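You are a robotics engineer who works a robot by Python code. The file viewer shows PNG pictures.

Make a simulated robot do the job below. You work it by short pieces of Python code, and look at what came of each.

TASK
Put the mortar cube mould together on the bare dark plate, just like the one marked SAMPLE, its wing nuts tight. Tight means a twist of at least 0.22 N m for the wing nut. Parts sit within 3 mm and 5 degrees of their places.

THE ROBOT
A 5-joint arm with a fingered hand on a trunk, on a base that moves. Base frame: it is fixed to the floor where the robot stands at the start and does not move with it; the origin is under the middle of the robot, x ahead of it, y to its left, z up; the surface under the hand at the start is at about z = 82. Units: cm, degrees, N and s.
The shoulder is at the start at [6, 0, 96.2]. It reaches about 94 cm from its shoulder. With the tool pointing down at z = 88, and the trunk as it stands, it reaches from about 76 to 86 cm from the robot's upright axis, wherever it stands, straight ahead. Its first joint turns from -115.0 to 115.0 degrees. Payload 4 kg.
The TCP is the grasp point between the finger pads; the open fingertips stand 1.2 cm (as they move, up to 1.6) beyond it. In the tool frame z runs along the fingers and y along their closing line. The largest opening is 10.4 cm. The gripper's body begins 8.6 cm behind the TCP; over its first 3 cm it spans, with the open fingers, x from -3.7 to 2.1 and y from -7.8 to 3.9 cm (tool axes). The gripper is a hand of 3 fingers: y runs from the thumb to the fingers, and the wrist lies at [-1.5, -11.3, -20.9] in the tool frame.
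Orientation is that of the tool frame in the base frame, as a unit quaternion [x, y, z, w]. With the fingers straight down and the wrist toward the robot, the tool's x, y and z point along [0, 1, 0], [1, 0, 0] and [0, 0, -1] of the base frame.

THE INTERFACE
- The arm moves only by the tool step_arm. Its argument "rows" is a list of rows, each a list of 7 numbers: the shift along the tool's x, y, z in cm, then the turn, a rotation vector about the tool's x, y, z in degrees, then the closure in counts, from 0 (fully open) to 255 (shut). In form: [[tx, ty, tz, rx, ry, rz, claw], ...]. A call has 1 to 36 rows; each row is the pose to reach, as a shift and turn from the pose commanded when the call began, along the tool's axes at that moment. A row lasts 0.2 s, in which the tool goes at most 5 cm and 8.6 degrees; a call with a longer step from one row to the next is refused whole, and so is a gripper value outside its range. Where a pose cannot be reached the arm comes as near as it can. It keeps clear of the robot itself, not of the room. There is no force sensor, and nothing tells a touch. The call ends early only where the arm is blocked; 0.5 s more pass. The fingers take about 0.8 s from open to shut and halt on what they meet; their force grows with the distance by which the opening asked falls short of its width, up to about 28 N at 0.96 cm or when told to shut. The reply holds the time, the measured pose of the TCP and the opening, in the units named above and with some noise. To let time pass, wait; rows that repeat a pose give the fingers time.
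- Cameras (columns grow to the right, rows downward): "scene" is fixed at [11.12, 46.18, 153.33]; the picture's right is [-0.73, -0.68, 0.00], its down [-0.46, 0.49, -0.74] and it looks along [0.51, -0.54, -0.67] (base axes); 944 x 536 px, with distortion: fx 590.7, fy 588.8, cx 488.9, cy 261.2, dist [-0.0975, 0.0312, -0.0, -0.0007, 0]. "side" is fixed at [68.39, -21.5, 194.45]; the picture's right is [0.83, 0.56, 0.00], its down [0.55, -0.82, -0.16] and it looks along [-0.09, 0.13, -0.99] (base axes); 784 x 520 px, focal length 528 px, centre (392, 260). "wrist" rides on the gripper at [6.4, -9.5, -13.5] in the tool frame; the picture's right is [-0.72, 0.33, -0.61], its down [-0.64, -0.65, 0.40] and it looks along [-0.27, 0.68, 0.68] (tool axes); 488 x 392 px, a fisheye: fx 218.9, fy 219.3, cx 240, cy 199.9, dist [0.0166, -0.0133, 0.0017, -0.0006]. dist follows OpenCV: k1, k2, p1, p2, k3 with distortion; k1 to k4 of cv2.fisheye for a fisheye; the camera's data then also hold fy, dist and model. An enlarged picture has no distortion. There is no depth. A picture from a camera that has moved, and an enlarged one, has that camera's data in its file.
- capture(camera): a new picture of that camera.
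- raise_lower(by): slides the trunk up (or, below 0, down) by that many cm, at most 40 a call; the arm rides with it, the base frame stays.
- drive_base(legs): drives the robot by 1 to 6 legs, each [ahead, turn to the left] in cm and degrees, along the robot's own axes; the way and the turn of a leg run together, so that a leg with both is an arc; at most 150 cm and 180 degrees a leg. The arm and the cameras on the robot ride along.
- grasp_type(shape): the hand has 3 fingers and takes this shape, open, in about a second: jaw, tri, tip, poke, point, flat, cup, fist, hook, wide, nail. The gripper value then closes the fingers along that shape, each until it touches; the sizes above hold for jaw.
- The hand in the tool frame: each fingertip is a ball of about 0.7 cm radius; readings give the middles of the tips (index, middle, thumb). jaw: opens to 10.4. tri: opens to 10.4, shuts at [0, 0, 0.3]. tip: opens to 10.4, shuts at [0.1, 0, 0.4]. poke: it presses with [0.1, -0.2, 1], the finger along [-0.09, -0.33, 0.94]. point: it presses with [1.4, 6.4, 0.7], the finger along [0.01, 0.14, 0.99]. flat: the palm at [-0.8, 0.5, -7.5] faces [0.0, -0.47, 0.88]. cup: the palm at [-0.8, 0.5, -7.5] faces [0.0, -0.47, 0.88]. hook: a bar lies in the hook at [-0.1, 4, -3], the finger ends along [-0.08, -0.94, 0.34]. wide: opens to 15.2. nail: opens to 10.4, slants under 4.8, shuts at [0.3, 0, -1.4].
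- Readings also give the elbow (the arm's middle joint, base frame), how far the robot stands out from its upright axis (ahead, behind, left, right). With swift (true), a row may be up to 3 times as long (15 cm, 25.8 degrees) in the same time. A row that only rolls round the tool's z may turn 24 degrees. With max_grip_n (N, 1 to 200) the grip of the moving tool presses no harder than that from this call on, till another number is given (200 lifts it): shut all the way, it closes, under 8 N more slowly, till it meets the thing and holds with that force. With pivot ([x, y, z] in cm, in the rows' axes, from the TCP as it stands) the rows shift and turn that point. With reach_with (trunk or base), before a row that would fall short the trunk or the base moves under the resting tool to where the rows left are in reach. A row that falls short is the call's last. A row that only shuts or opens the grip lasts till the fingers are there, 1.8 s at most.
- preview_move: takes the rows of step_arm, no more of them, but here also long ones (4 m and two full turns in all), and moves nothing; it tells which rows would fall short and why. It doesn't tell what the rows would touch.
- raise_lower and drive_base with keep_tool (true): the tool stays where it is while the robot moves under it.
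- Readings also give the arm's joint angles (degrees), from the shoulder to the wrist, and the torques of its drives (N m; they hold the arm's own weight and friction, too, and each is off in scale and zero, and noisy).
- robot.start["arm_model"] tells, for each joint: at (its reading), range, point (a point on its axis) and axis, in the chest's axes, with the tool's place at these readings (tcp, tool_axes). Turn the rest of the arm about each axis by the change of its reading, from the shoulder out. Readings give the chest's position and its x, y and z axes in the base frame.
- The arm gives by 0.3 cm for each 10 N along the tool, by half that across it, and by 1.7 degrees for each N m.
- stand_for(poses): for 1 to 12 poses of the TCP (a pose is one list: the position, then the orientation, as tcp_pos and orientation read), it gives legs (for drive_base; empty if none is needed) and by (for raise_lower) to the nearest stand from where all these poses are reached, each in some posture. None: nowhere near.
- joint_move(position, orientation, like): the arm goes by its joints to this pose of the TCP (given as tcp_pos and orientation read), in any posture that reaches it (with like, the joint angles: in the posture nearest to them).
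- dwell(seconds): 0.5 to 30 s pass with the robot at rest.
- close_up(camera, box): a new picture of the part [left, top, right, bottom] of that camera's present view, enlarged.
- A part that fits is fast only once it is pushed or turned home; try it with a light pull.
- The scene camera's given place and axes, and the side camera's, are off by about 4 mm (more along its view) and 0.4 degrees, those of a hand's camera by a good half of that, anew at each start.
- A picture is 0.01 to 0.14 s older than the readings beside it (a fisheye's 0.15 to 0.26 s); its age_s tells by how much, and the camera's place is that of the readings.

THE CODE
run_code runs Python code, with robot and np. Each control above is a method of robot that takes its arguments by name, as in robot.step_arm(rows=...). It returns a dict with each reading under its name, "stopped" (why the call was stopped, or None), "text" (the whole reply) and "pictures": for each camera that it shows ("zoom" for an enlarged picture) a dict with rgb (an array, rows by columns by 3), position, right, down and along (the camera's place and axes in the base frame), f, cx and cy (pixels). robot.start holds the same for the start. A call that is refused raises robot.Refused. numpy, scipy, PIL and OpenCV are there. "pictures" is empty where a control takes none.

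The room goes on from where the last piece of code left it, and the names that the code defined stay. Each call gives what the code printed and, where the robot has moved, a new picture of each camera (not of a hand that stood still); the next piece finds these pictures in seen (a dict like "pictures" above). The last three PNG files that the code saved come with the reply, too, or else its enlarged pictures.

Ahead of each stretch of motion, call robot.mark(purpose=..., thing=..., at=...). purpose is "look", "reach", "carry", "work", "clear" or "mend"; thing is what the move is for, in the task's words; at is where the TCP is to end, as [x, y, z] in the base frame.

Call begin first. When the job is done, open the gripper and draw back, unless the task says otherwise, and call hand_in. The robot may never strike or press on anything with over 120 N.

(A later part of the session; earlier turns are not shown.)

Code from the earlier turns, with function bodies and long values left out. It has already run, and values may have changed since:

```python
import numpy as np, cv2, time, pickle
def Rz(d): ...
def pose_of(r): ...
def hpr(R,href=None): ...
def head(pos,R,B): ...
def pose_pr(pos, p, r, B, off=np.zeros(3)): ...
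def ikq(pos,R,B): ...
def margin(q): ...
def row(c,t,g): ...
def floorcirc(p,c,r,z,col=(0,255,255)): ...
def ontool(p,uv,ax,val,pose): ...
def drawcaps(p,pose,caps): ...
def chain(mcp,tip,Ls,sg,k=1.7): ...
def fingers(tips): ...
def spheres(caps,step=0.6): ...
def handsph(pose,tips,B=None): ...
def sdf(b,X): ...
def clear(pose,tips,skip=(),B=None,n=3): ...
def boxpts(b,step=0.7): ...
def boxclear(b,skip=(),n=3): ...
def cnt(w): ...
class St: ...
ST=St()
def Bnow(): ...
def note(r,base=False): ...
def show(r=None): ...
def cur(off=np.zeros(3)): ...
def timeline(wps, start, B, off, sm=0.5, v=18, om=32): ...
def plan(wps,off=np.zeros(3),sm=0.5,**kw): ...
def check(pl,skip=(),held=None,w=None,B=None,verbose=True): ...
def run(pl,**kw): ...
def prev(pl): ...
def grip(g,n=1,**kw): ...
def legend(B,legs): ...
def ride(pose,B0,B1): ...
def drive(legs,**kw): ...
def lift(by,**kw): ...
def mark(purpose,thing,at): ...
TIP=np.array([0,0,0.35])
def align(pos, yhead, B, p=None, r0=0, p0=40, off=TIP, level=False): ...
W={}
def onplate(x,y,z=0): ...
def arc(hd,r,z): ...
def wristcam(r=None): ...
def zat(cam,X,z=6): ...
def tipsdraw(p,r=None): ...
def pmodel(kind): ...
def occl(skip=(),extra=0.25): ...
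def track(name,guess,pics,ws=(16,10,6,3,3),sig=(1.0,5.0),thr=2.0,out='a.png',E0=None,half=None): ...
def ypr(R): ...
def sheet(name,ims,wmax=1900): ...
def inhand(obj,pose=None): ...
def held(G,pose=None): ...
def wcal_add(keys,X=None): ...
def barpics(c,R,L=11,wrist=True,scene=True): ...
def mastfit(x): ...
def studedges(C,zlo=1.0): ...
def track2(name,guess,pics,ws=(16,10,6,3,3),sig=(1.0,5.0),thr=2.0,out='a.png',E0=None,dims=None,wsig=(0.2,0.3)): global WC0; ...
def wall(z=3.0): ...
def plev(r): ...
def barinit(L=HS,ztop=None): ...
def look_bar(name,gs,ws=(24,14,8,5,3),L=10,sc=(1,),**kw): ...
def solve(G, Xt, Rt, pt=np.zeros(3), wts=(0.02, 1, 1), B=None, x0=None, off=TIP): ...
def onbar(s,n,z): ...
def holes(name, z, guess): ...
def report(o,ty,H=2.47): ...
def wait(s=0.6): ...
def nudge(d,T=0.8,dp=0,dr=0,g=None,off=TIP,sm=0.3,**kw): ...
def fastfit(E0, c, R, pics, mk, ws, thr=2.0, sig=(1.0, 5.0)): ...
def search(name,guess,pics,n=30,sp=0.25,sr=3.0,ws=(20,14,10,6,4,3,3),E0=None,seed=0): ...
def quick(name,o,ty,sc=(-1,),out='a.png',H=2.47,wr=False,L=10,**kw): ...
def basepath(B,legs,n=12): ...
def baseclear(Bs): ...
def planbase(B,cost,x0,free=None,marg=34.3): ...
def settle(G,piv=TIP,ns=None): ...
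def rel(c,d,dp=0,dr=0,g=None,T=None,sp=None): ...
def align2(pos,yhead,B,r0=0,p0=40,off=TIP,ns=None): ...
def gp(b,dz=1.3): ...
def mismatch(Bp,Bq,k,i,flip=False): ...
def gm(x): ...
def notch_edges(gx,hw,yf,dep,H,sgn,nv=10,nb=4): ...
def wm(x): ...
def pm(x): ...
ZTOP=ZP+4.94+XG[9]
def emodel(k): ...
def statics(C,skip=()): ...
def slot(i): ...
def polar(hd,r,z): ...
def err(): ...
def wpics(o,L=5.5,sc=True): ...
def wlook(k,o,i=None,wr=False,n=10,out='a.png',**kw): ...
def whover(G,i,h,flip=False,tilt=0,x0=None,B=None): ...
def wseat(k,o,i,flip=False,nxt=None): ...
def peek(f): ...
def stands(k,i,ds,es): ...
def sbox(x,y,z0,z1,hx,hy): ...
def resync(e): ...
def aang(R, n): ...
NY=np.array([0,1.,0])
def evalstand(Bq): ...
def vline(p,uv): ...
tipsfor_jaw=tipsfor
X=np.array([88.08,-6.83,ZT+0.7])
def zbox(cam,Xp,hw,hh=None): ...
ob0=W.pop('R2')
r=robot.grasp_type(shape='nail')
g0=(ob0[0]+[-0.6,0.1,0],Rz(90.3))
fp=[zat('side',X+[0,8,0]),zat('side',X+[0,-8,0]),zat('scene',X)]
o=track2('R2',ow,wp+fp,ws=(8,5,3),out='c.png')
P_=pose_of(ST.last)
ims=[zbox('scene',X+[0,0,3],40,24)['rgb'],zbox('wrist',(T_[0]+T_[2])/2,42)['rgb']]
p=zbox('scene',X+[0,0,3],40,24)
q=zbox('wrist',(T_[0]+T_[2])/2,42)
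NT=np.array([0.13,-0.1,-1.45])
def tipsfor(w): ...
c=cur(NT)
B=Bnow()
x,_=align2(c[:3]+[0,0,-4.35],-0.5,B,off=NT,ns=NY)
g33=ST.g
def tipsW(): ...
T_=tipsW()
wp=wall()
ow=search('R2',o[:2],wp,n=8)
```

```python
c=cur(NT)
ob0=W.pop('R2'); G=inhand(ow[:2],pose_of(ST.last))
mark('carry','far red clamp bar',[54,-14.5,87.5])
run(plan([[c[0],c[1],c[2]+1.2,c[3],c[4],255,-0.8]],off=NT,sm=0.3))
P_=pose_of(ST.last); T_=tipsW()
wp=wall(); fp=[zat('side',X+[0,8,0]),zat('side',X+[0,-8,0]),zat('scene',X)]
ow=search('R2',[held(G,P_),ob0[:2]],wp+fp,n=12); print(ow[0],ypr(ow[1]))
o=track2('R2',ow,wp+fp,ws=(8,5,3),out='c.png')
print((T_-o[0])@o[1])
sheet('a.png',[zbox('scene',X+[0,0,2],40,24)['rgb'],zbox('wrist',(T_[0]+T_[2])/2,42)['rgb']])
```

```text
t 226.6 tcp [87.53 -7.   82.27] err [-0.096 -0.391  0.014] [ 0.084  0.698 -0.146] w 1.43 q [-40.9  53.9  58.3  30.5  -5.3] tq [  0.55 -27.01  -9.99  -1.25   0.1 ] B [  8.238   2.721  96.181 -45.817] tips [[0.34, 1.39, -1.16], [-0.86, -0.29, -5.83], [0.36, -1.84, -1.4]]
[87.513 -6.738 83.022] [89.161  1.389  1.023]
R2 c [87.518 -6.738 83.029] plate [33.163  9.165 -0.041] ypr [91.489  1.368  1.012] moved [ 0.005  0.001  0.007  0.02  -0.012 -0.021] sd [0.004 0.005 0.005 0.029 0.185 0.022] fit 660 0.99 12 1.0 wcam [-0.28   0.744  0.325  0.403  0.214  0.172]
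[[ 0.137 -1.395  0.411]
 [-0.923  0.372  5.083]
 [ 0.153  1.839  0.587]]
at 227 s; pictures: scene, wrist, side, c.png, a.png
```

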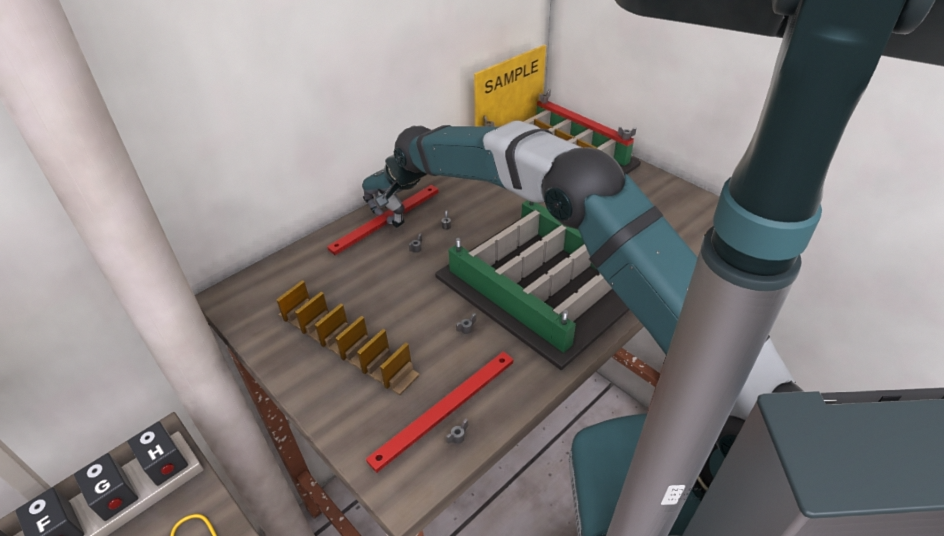

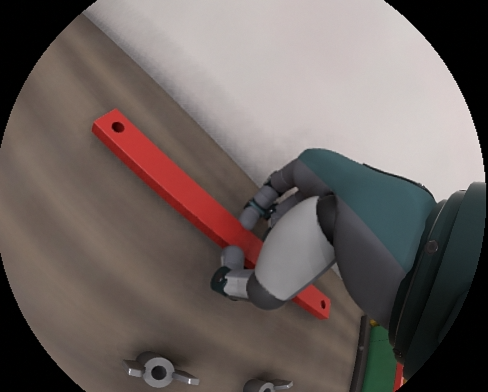

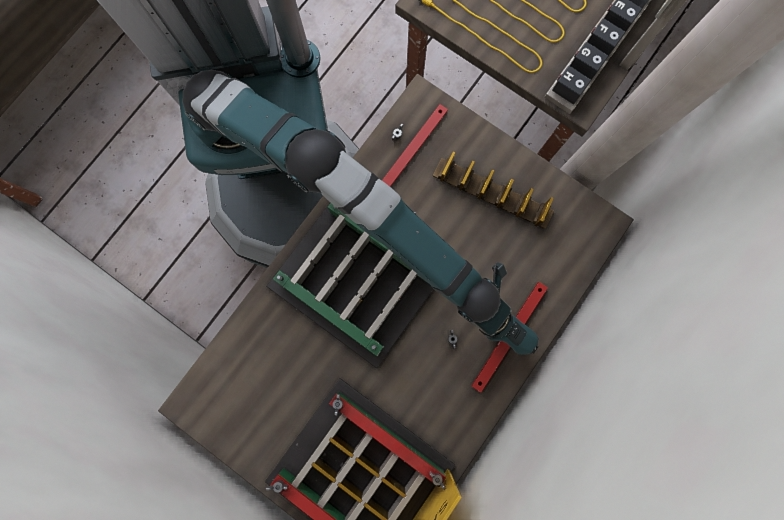

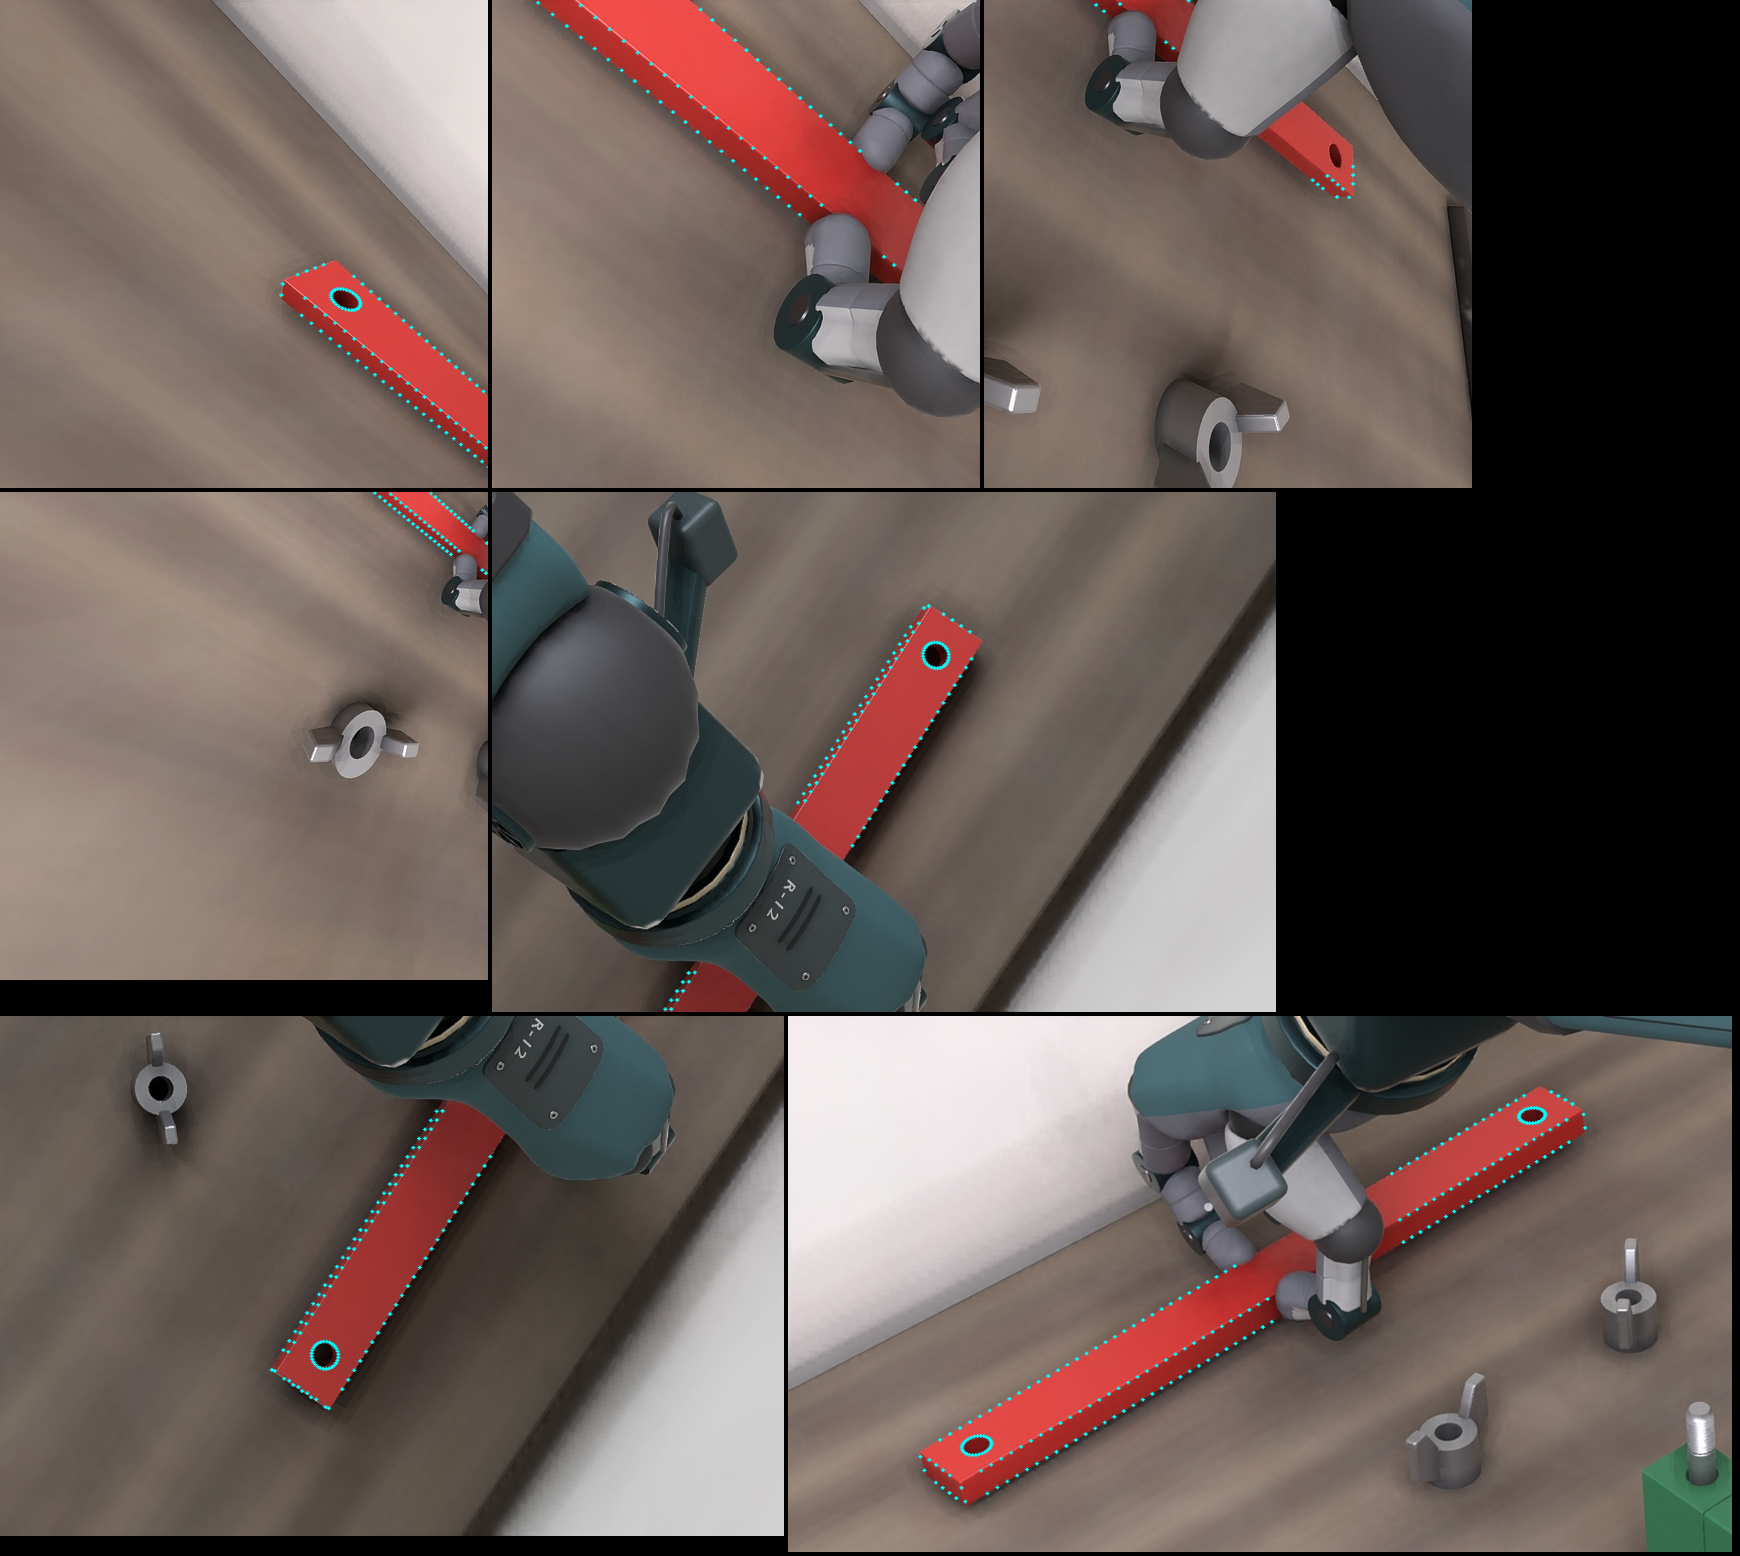

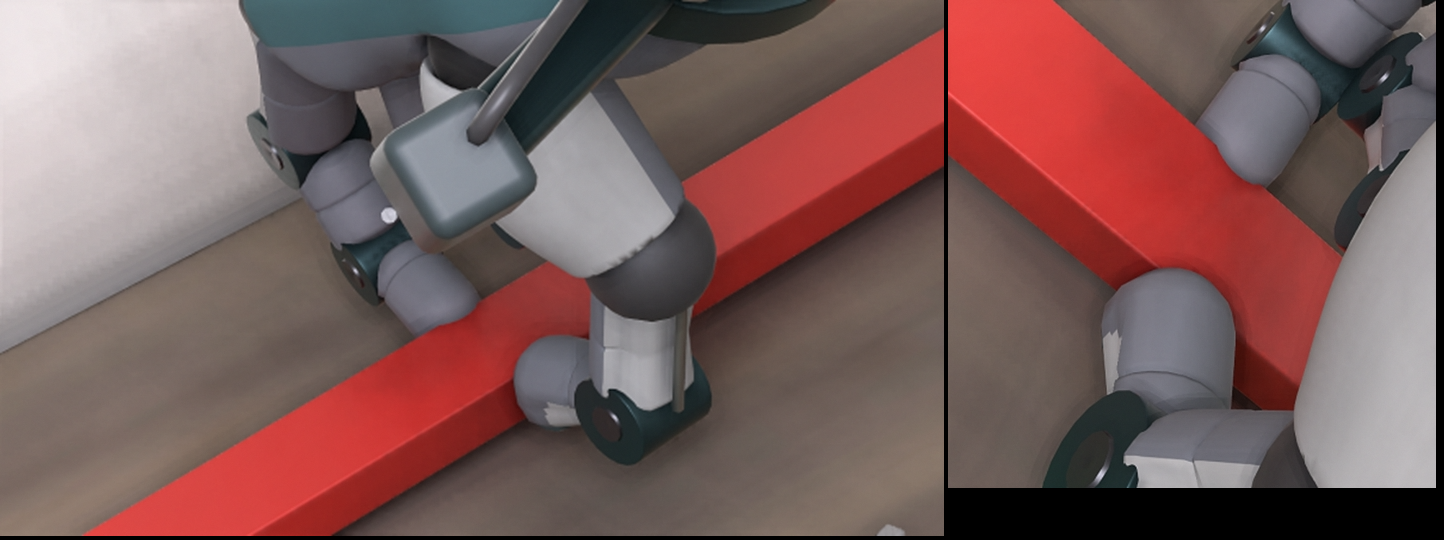

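```python
wait(2.0)
wp=wall(); fp=[zat('side',X+[0,8,0]),zat('side',X+[0,-8,0]),zat('scene',X)]
o2=track2('R2',o[:2],wp+fp,ws=(8,5,3),out='c.png')
T_=tipsW(); print((T_-o2[0])@o2[1])
sheet('a.png',[zbox('scene',X+[0,0,2],40,24)['rgb'],zbox('wrist',(T_[0]+T_[2])/2,42)['rgb']])
import os; os.remove('c.png')
```

```text
t 228.6 tcp [87.54 -7.   82.27] err [-0.086 -0.391  0.014] [ 0.084  0.698 -0.146] w 1.43 q [-40.9  53.9  58.3  30.5  -5.3] tq [  0.4  -26.7  -10.18  -1.2    0.12] B [  8.245   2.719  96.181 -45.817] tips [[0.34, 1.39, -1.16], [-0.86, -0.29, -5.83], [0.36, -1.84, -1.4]]
R2 c [87.52  -6.739 83.034] plate [33.166  9.164 -0.036] ypr [91.487  1.461  1.019] moved [ 0.002 -0.001  0.005 -0.093  0.008 -0.002] sd [0.004 0.005 0.005 0.029 0.185 0.022] fit 660 0.99 12 1.0 wcam [-0.255  0.742  0.325  0.427  0.091  0.173]
[[ 0.138 -1.403  0.406]
 [-0.929  0.364  5.076]
 [ 0.153  1.831  0.582]]
at 229 s; pictures: scene, wrist, side, a.png
```

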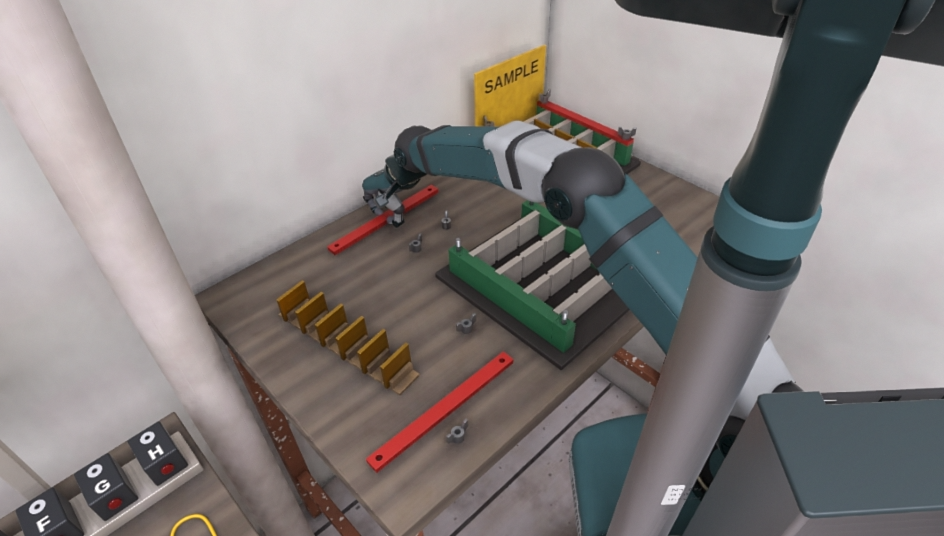

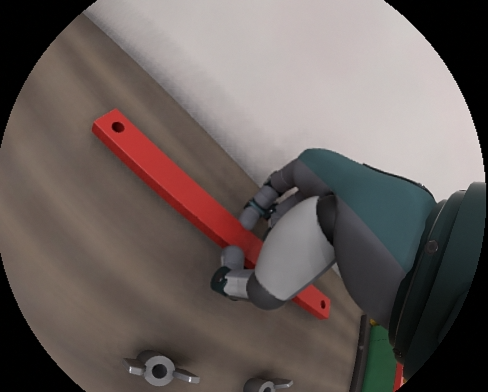

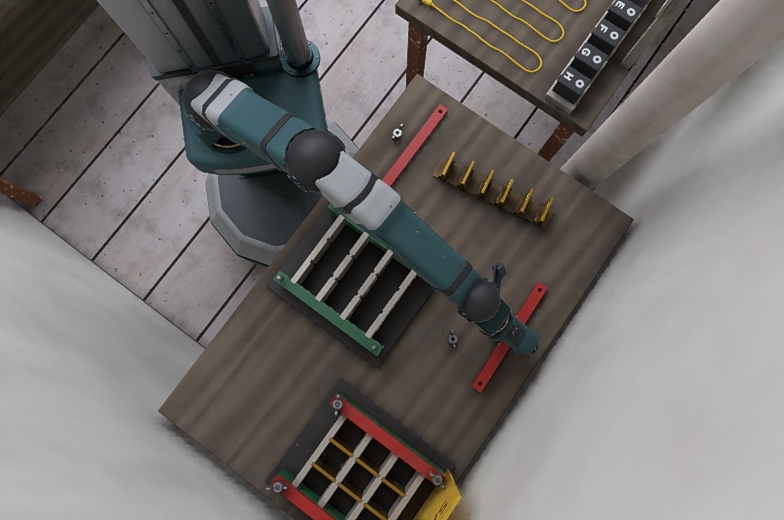

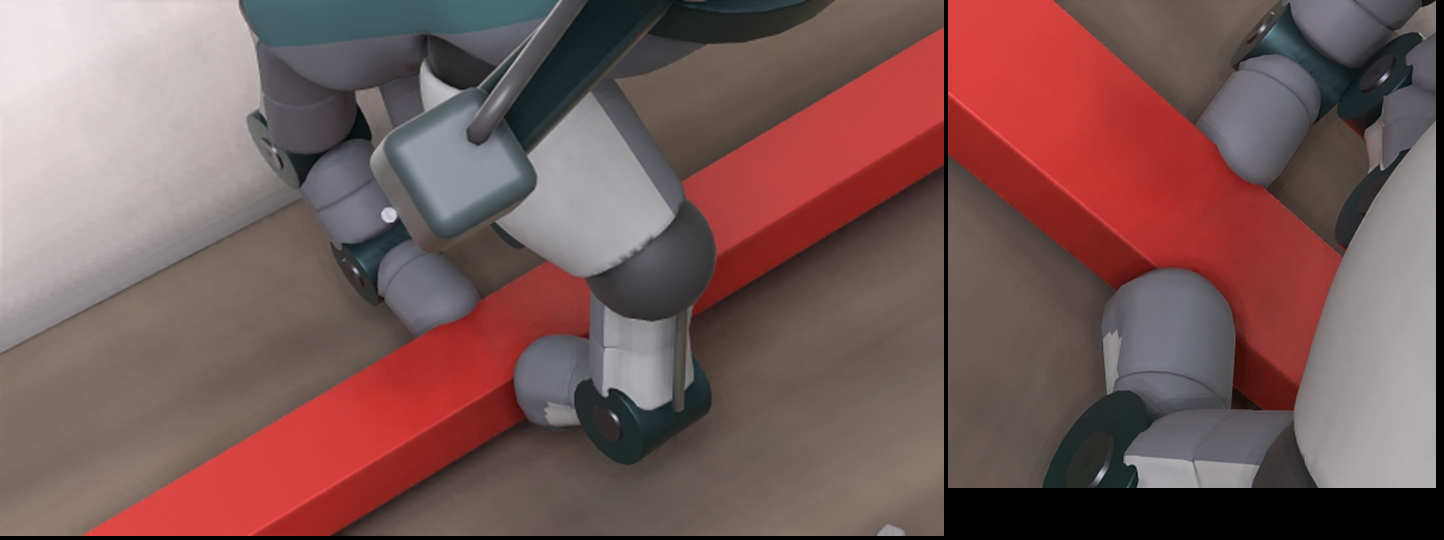

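```python
HR=np.array([13.09,1.1,0.475])
Gc=inhand(o2[:2]); B=Bnow()
Xt=onplate(3.06,-2.5); Xt[2]=ZTOP+0.475+0.9
s_=solve(Gc,Xt,Rz(74),wts=(1,1,0.001),x0=[57,-17,90,37,-5],off=NT); x=np.array(s_[0][:5]); print(x,s_[1]); print(held(Gc,s_[2])[0],ypr(held(Gc,s_[2])[1]))
c=cur(NT)
wps=[[c[0]-0.3,c[1],87.5,c[3],c[4],255,0.6],[80,-9,92.6,c[3],c[4],255,0.8],[72,-12,93.6,x[3],x[4],255],[x[0]+1,x[1]+0.3,93.4,x[3],x[4],255],list(x)+[255,0.4]]
pl=plan(wps,off=NT,v=14,sm=0.7)
check(pl,held=(Gc[0],Gc[1],HR),w=2.0)
run(pl)
def rlook(name,guess,wr=False,n=8,out='a.png',L=8,sc=(-1,1)):
    g=guess[0] if isinstance(guess,list) else guess
    fp=[zat('side',g[0]+g[1][:,0]*L*s) for s in (-1,1)]+[zat('scene',g[0]+g[1][:,0]*L*0.6*s) for s in sc]+(wall() if wr else [])
    ow=search(name,guess,fp,n=n); return track2(name,ow,fp,ws=(6,4,3),out=out)[:2]
o=rlook('R2',held(Gc))
```

```text
[ 57.038 -16.841  90.011  38.86   -2.842] [ 0.     0.    -2.762]
[ 56.962 -17.159  89.342] [71.238  0.     0.   ]
rows 22 joint margin 19.9 q_end [-25.124   4.195 127.112   9.838  -2.842] hand [(1.36, 'table', 0), (1.48, 'WD', 21), (2.35, 'WC', 21), (2.52, 'WB', 21), (3.54, 'n3', 0)] held [(0.62, 'table', 0), (0.88, 'WD', 21), (0.9, 'G1', 21), (0.9, 'G2', 21), (1.87, 'sFL', 14)]
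t 233.3 tcp [ 56.95 -17.29  88.73] err [-0.172 -0.237  0.16 ] [-0.196  0.667  0.041] w 1.47 q [-24.9   3.9 126.5  11.2  -3.3] tq [  0.65 -12.12  -8.9   -1.28   0.12] B [  8.249   2.717  96.181 -45.816] tips [[0.36, 1.39, -1.22], [-0.89, -0.23, -5.93], [0.21, -1.8, -1.38]]
R2 c [ 56.841 -17.16   89.67 ] plate [ 2.939 -2.506  6.6  ] ypr [75.37   1.041 -0.492] moved [ 0.002 -0.001 -0.    -0.023 -0.032 -0.005] sd [0.003 0.005 0.004 0.058 0.166 0.02 ] fit 574 0.99 12 1.0 wcam [-0.253  0.736  0.324  0.42   0.145  0.16 ]
at 233 s; pictures: scene, wrist, side, a.png
```

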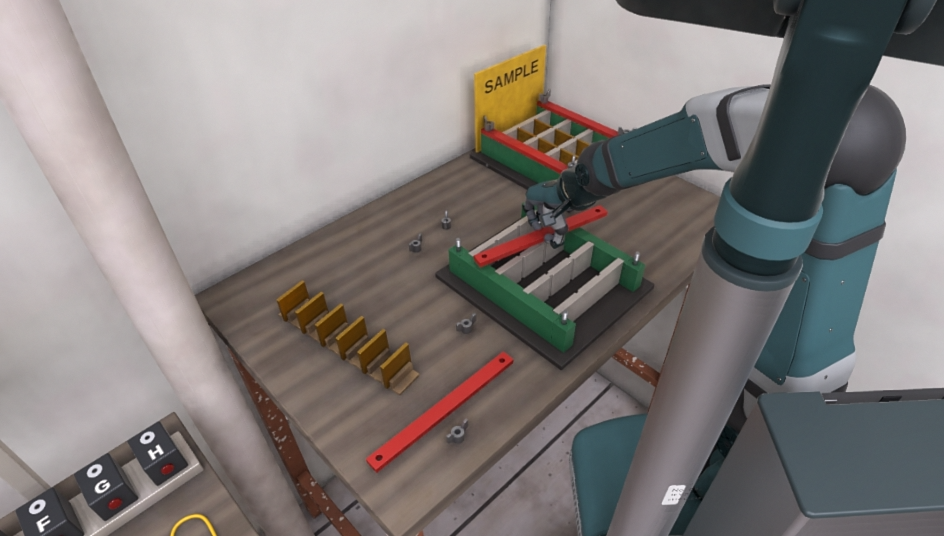

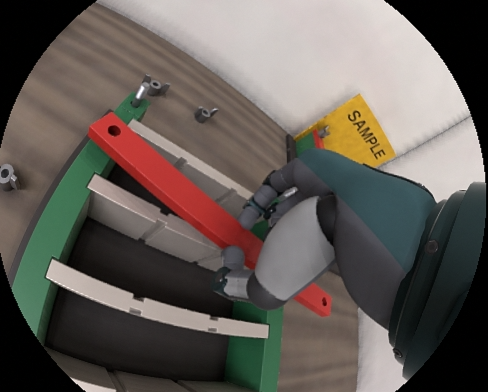

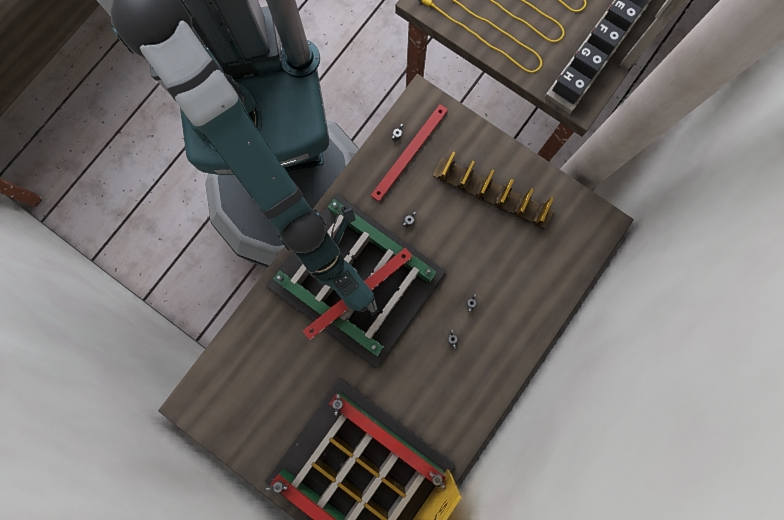

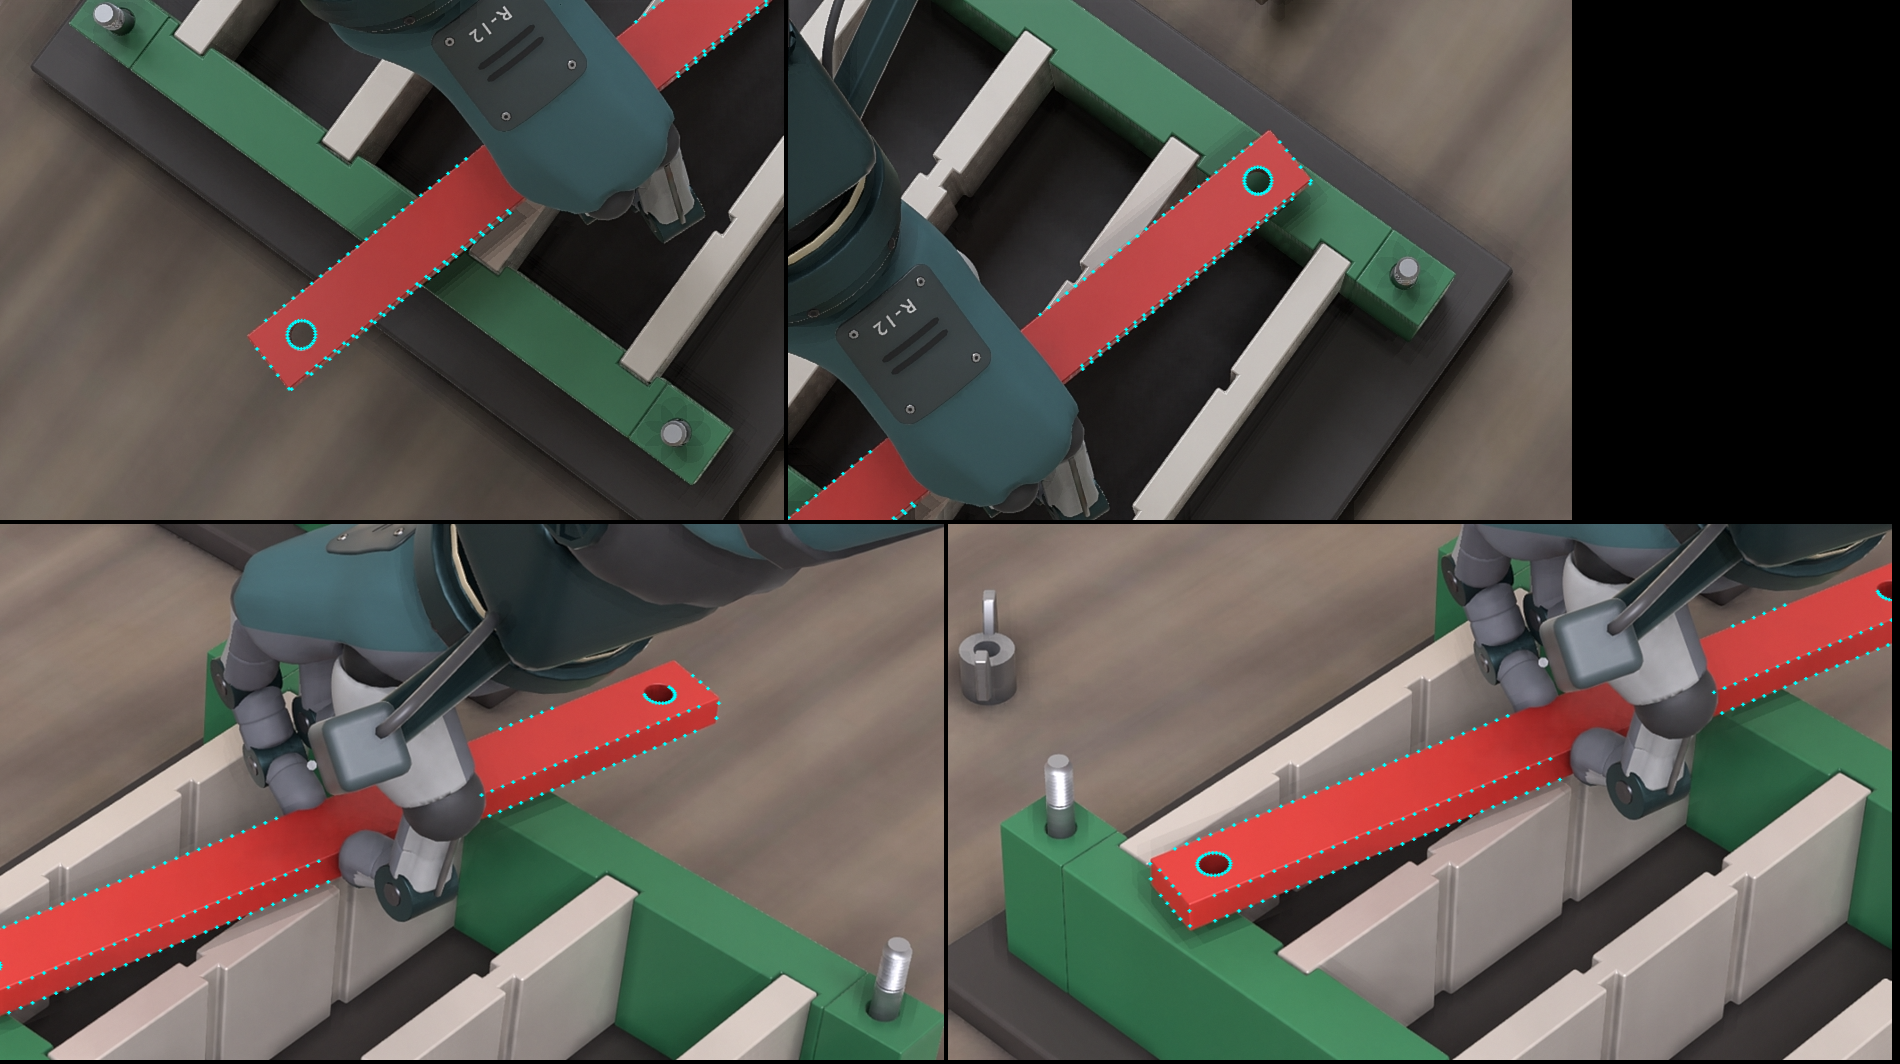

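```python
c=cur(NT)
run(plan([rel(c,(0.1,0,-1.5),T=1.0)],off=NT,sm=0.3))
c=cur(NT)
mark('reach','far red clamp bar',[57,-17.2,88.8])
g32=cnt(3.2)
run(plan([[None]*5+[cnt(3.4),-0.6],[c[0],c[1],c[2]+4.0,c[3],c[4],cnt(3.4),-0.8]],off=NT,sm=0.3))
r=robot.grasp_type(shape='tip'); note(r); ST.g=0; show()
g0=(np.r_[o[0][:2],ZTOP+0.475],Rz(ypr(o[1])[0]))
o=rlook('R2',g0,wr=True); print(ypr(o[1]))
```

```text
t 234.9 tcp [ 56.98 -17.25  87.62] err [-0.242 -0.193  0.55 ] [-0.132  0.577  0.165] w 1.51 q [-24.9   5.4 127.2   9.1  -3.3] tq [ 0.26 -9.03 -6.77 -0.57  0.09] B [  8.251   2.716  96.182 -45.816] tips [[0.36, 1.39, -1.22], [-0.89, -0.23, -5.93], [0.21, -1.8, -1.38]]
t 237.6 tcp [ 57.15 -17.27  91.49] err [-0.072 -0.213  0.42 ] [-0.065  0.487  0.26 ] w 3.3 q [-25.    1.7 124.3  15.7  -3.3] tq [  0.34 -10.    -7.32  -0.65   0.11] B [  8.252   2.715  96.182 -45.816] tips [[0.21, 2.38, -1.35], [-0.97, -0.44, -4.82], [0.23, -2.46, -1.52]]
t 238.5 tcp [ 57.14 -17.26  91.48] err [-0.082 -0.203  0.41 ] [-0.132  0.577  0.165] w 9.41 q [-25.    1.7 124.3  15.7  -3.3] tq [ 0.32 -9.95 -7.38 -0.68  0.1 ] B [  8.254   2.714  96.182 -45.816] tips [[-0.01, 5.34, 0.38], [-0.97, -0.44, -4.82], [0.07, -5.78, 0.24]]
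R2 c [ 56.903 -17.16   88.541] plate [ 3.001 -2.504  5.471] ypr [75.433  0.014 -0.78 ] moved [ 0.001  0.001  0.     0.007  0.023 -0.003] sd [0.003 0.004 0.004 0.044 0.127 0.017] fit 1008 0.99 1430 0.9 wcam [-0.157  0.35   0.235  0.323  0.052  0.261]
[73.083  0.014 -0.78 ]
at 240 s; pictures: scene, wrist, side, a.png
```

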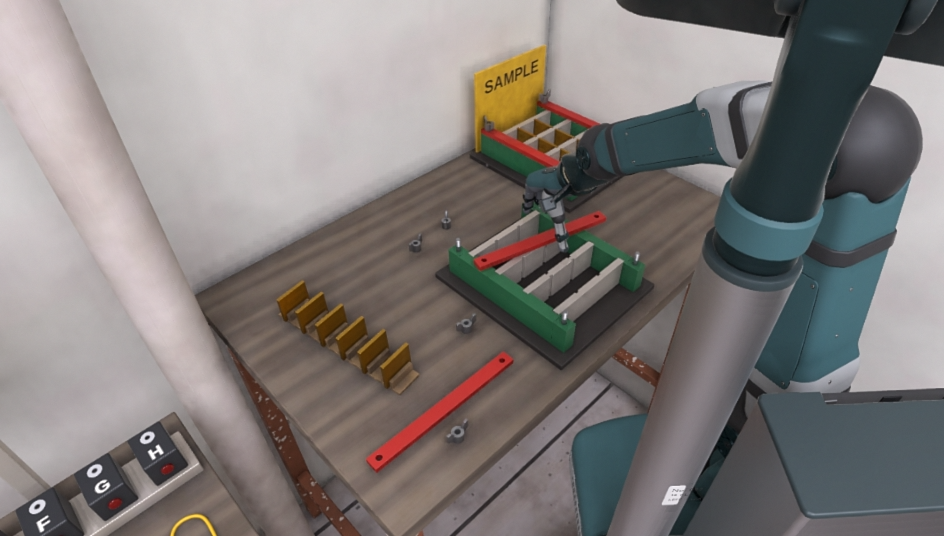

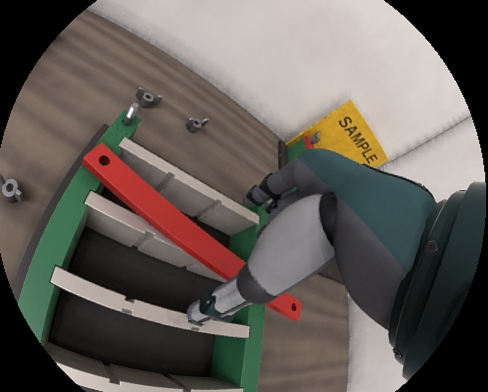

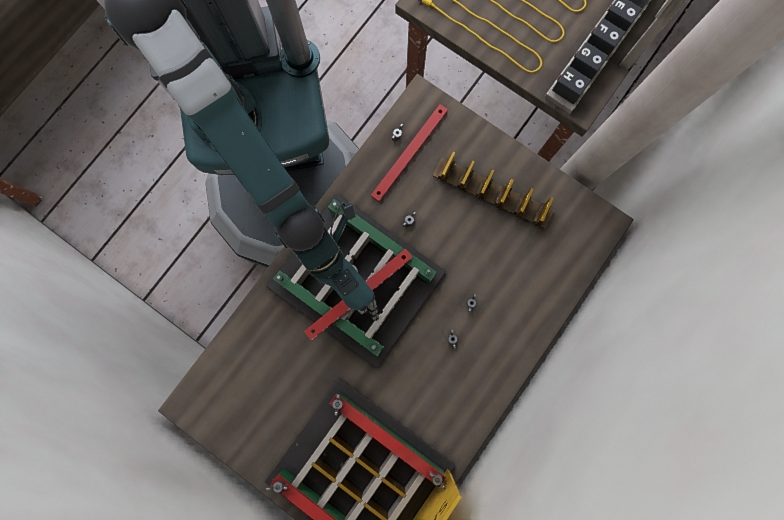

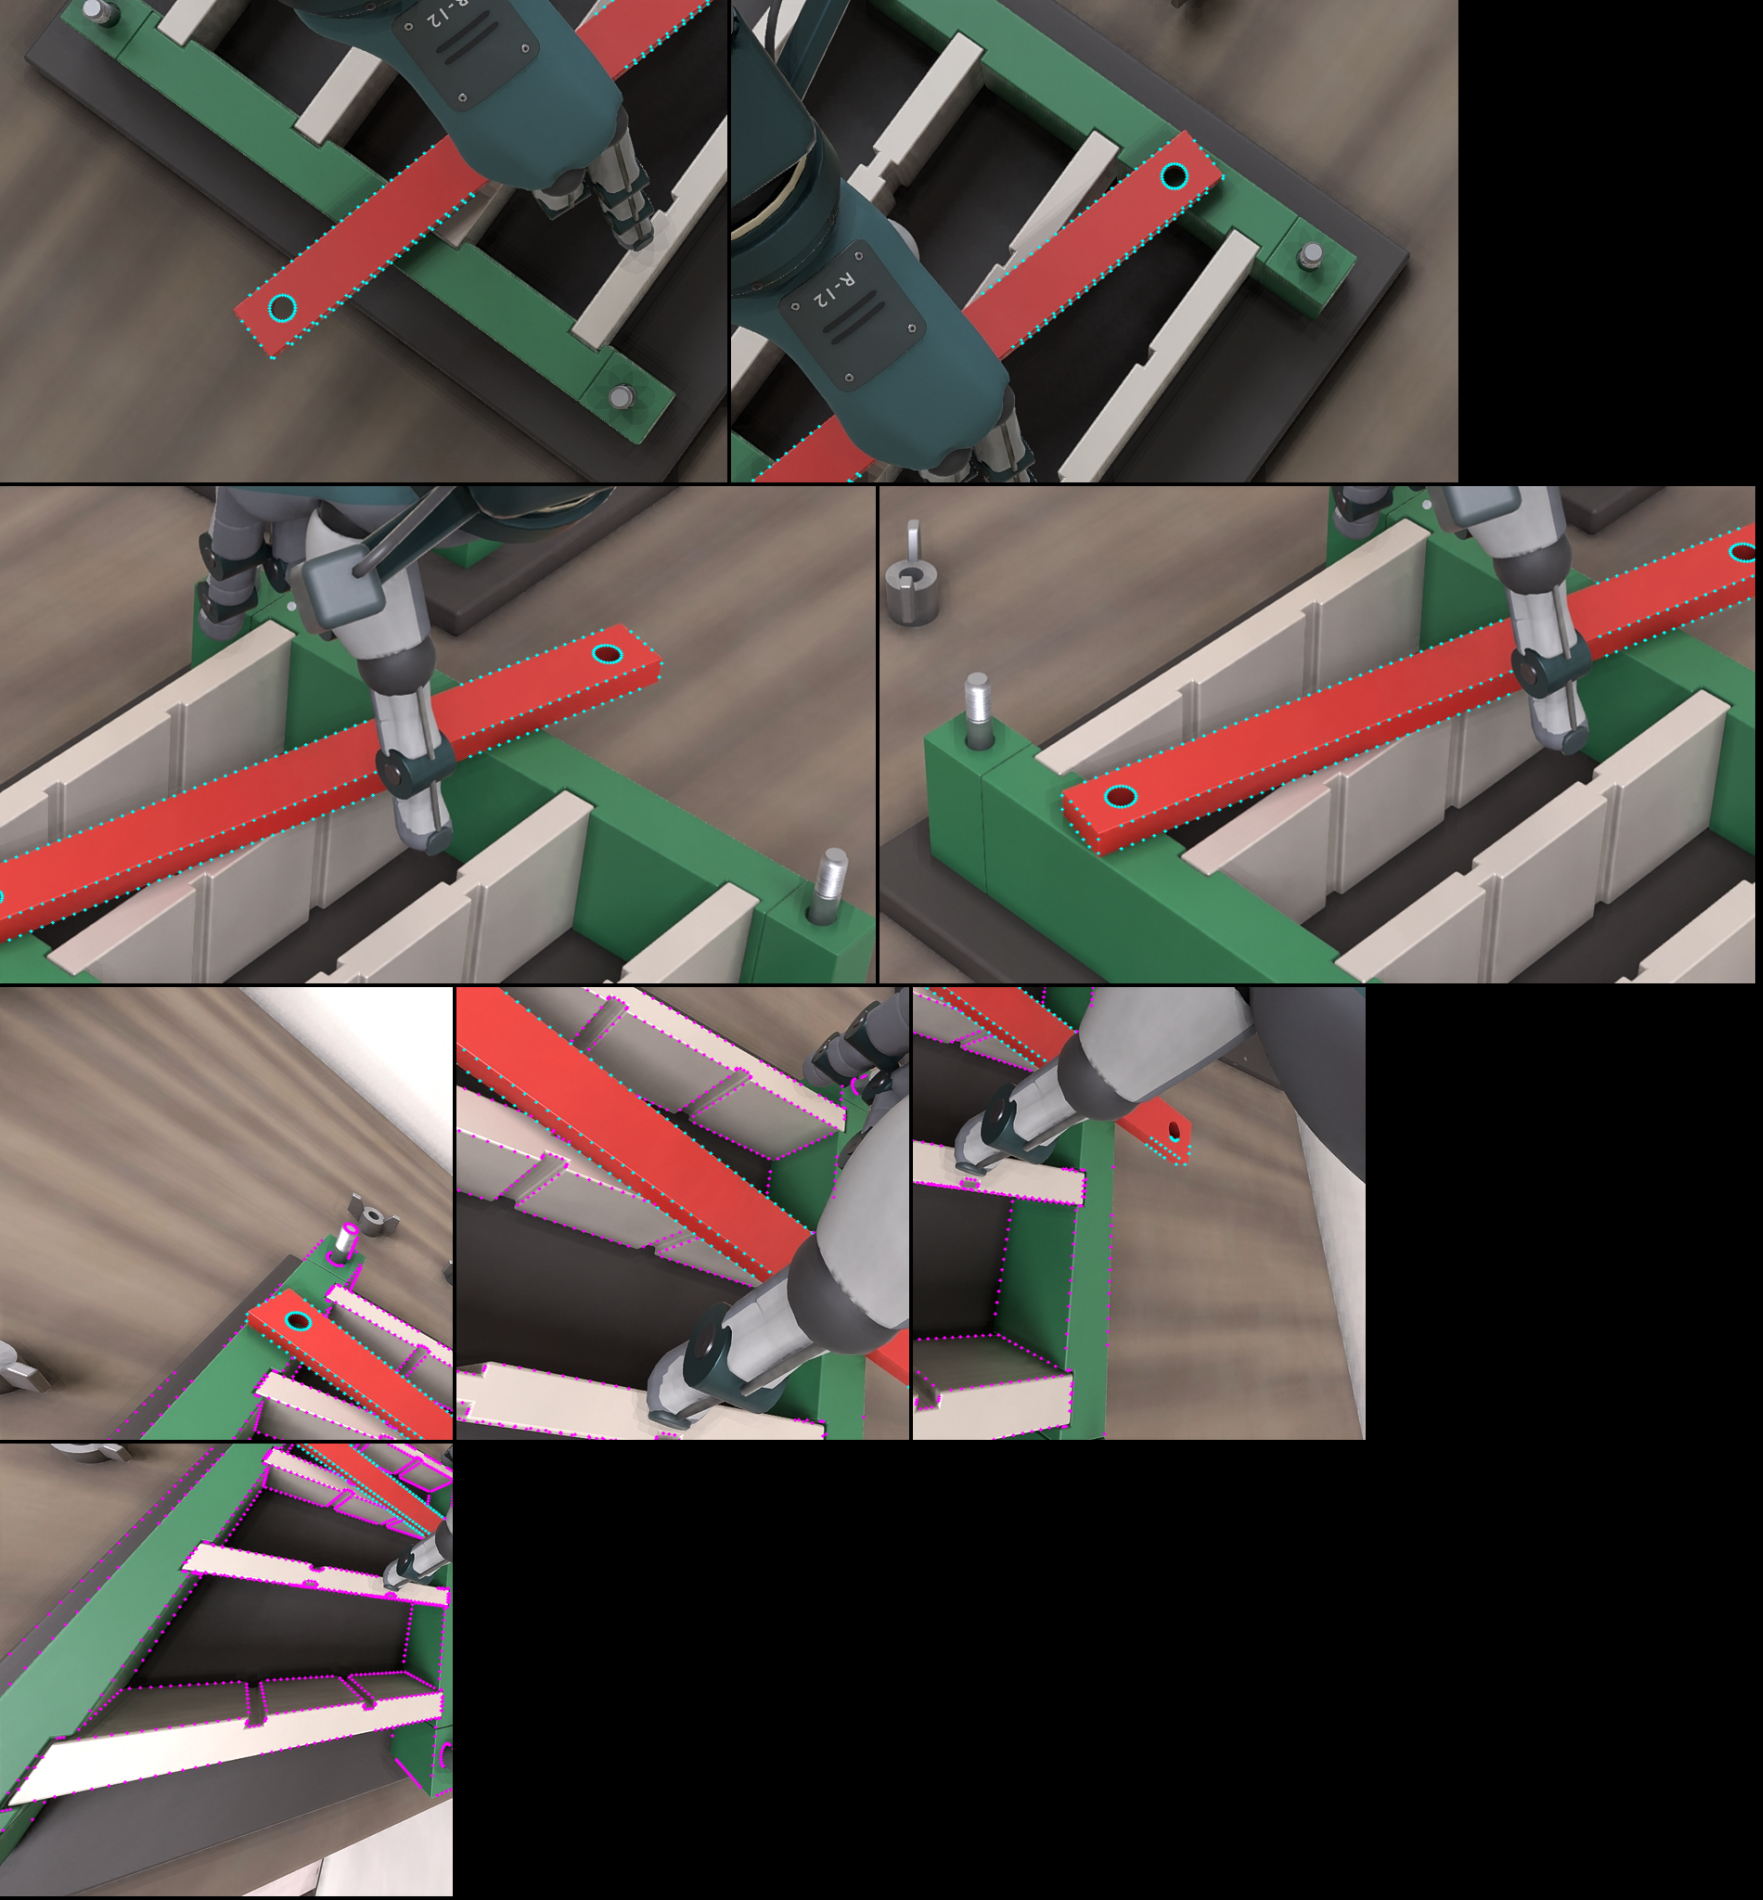

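```python
resync([-0.05,-0.2,0.35])
TT=np.array([0.08,-0.15,0.38])
B=Bnow(); W['R2']=(o[0],o[1],HR)
X=o[0]+[0,0,-0.02]
x,pose=align2(X,ypr(o[1])[0]-90,B,off=TT,ns=NY); x=x+[1.0,0]; print(x)
c=cur(TT)
pl=plan([[X[0],X[1],c[2]-0.3,x[0],x[1],g32,-0.8],[X[0],X[1],X[2],x[0],x[1],g32,-0.9]],off=TT,sm=0.3)
check(pl)
run(pl)
T_=tipsW(); print((T_-o[0])@o[1])
wp=wall(); ow=search('R2',o[:2],wp,n=4); print('wrist only',(T_-ow[0])@ow[1])
sheet('a.png',[tipsdraw(zbox('scene',X+[0,0,1],40,24)),tipsdraw(zbox('wrist',(T_[0]+T_[2])/2,42))])
```

```text
[38.099 -4.875]
rows 10 joint margin 19.6 q_end [-25.005   4.067 126.248  11.592  -4.875] hand [(0.32, 'R2', 8), (0.95, 'WD', 9), (2.22, 'WC', 0), (2.34, 'WB', 9), (4.48, 'G2', 0)] held []
t 244.4 tcp [ 57.08 -17.27  88.85] err [ 0.058 -0.011 -0.057] [ 0.209  0.598 -0.16 ] w 3.12 q [-25.    4.2 125.8  12.6  -4.7] tq [  0.7  -10.27  -7.1   -0.76   0.07] B [  8.256   2.713  96.182 -45.816] tips [[0.05, 2.34, 0.39], [-0.85, -0.36, -4.74], [0.0, -2.51, 0.33]]
[[-0.03  -2.543 -0.102]
 [-0.656  0.121  5.087]
 [-0.064  2.306 -0.005]]
wrist only [[-0.102 -2.551  0.033]
 [-0.715  0.141  5.209]
 [-0.138  2.299  0.104]]
at 244 s; pictures: scene, wrist, side, a.png
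```

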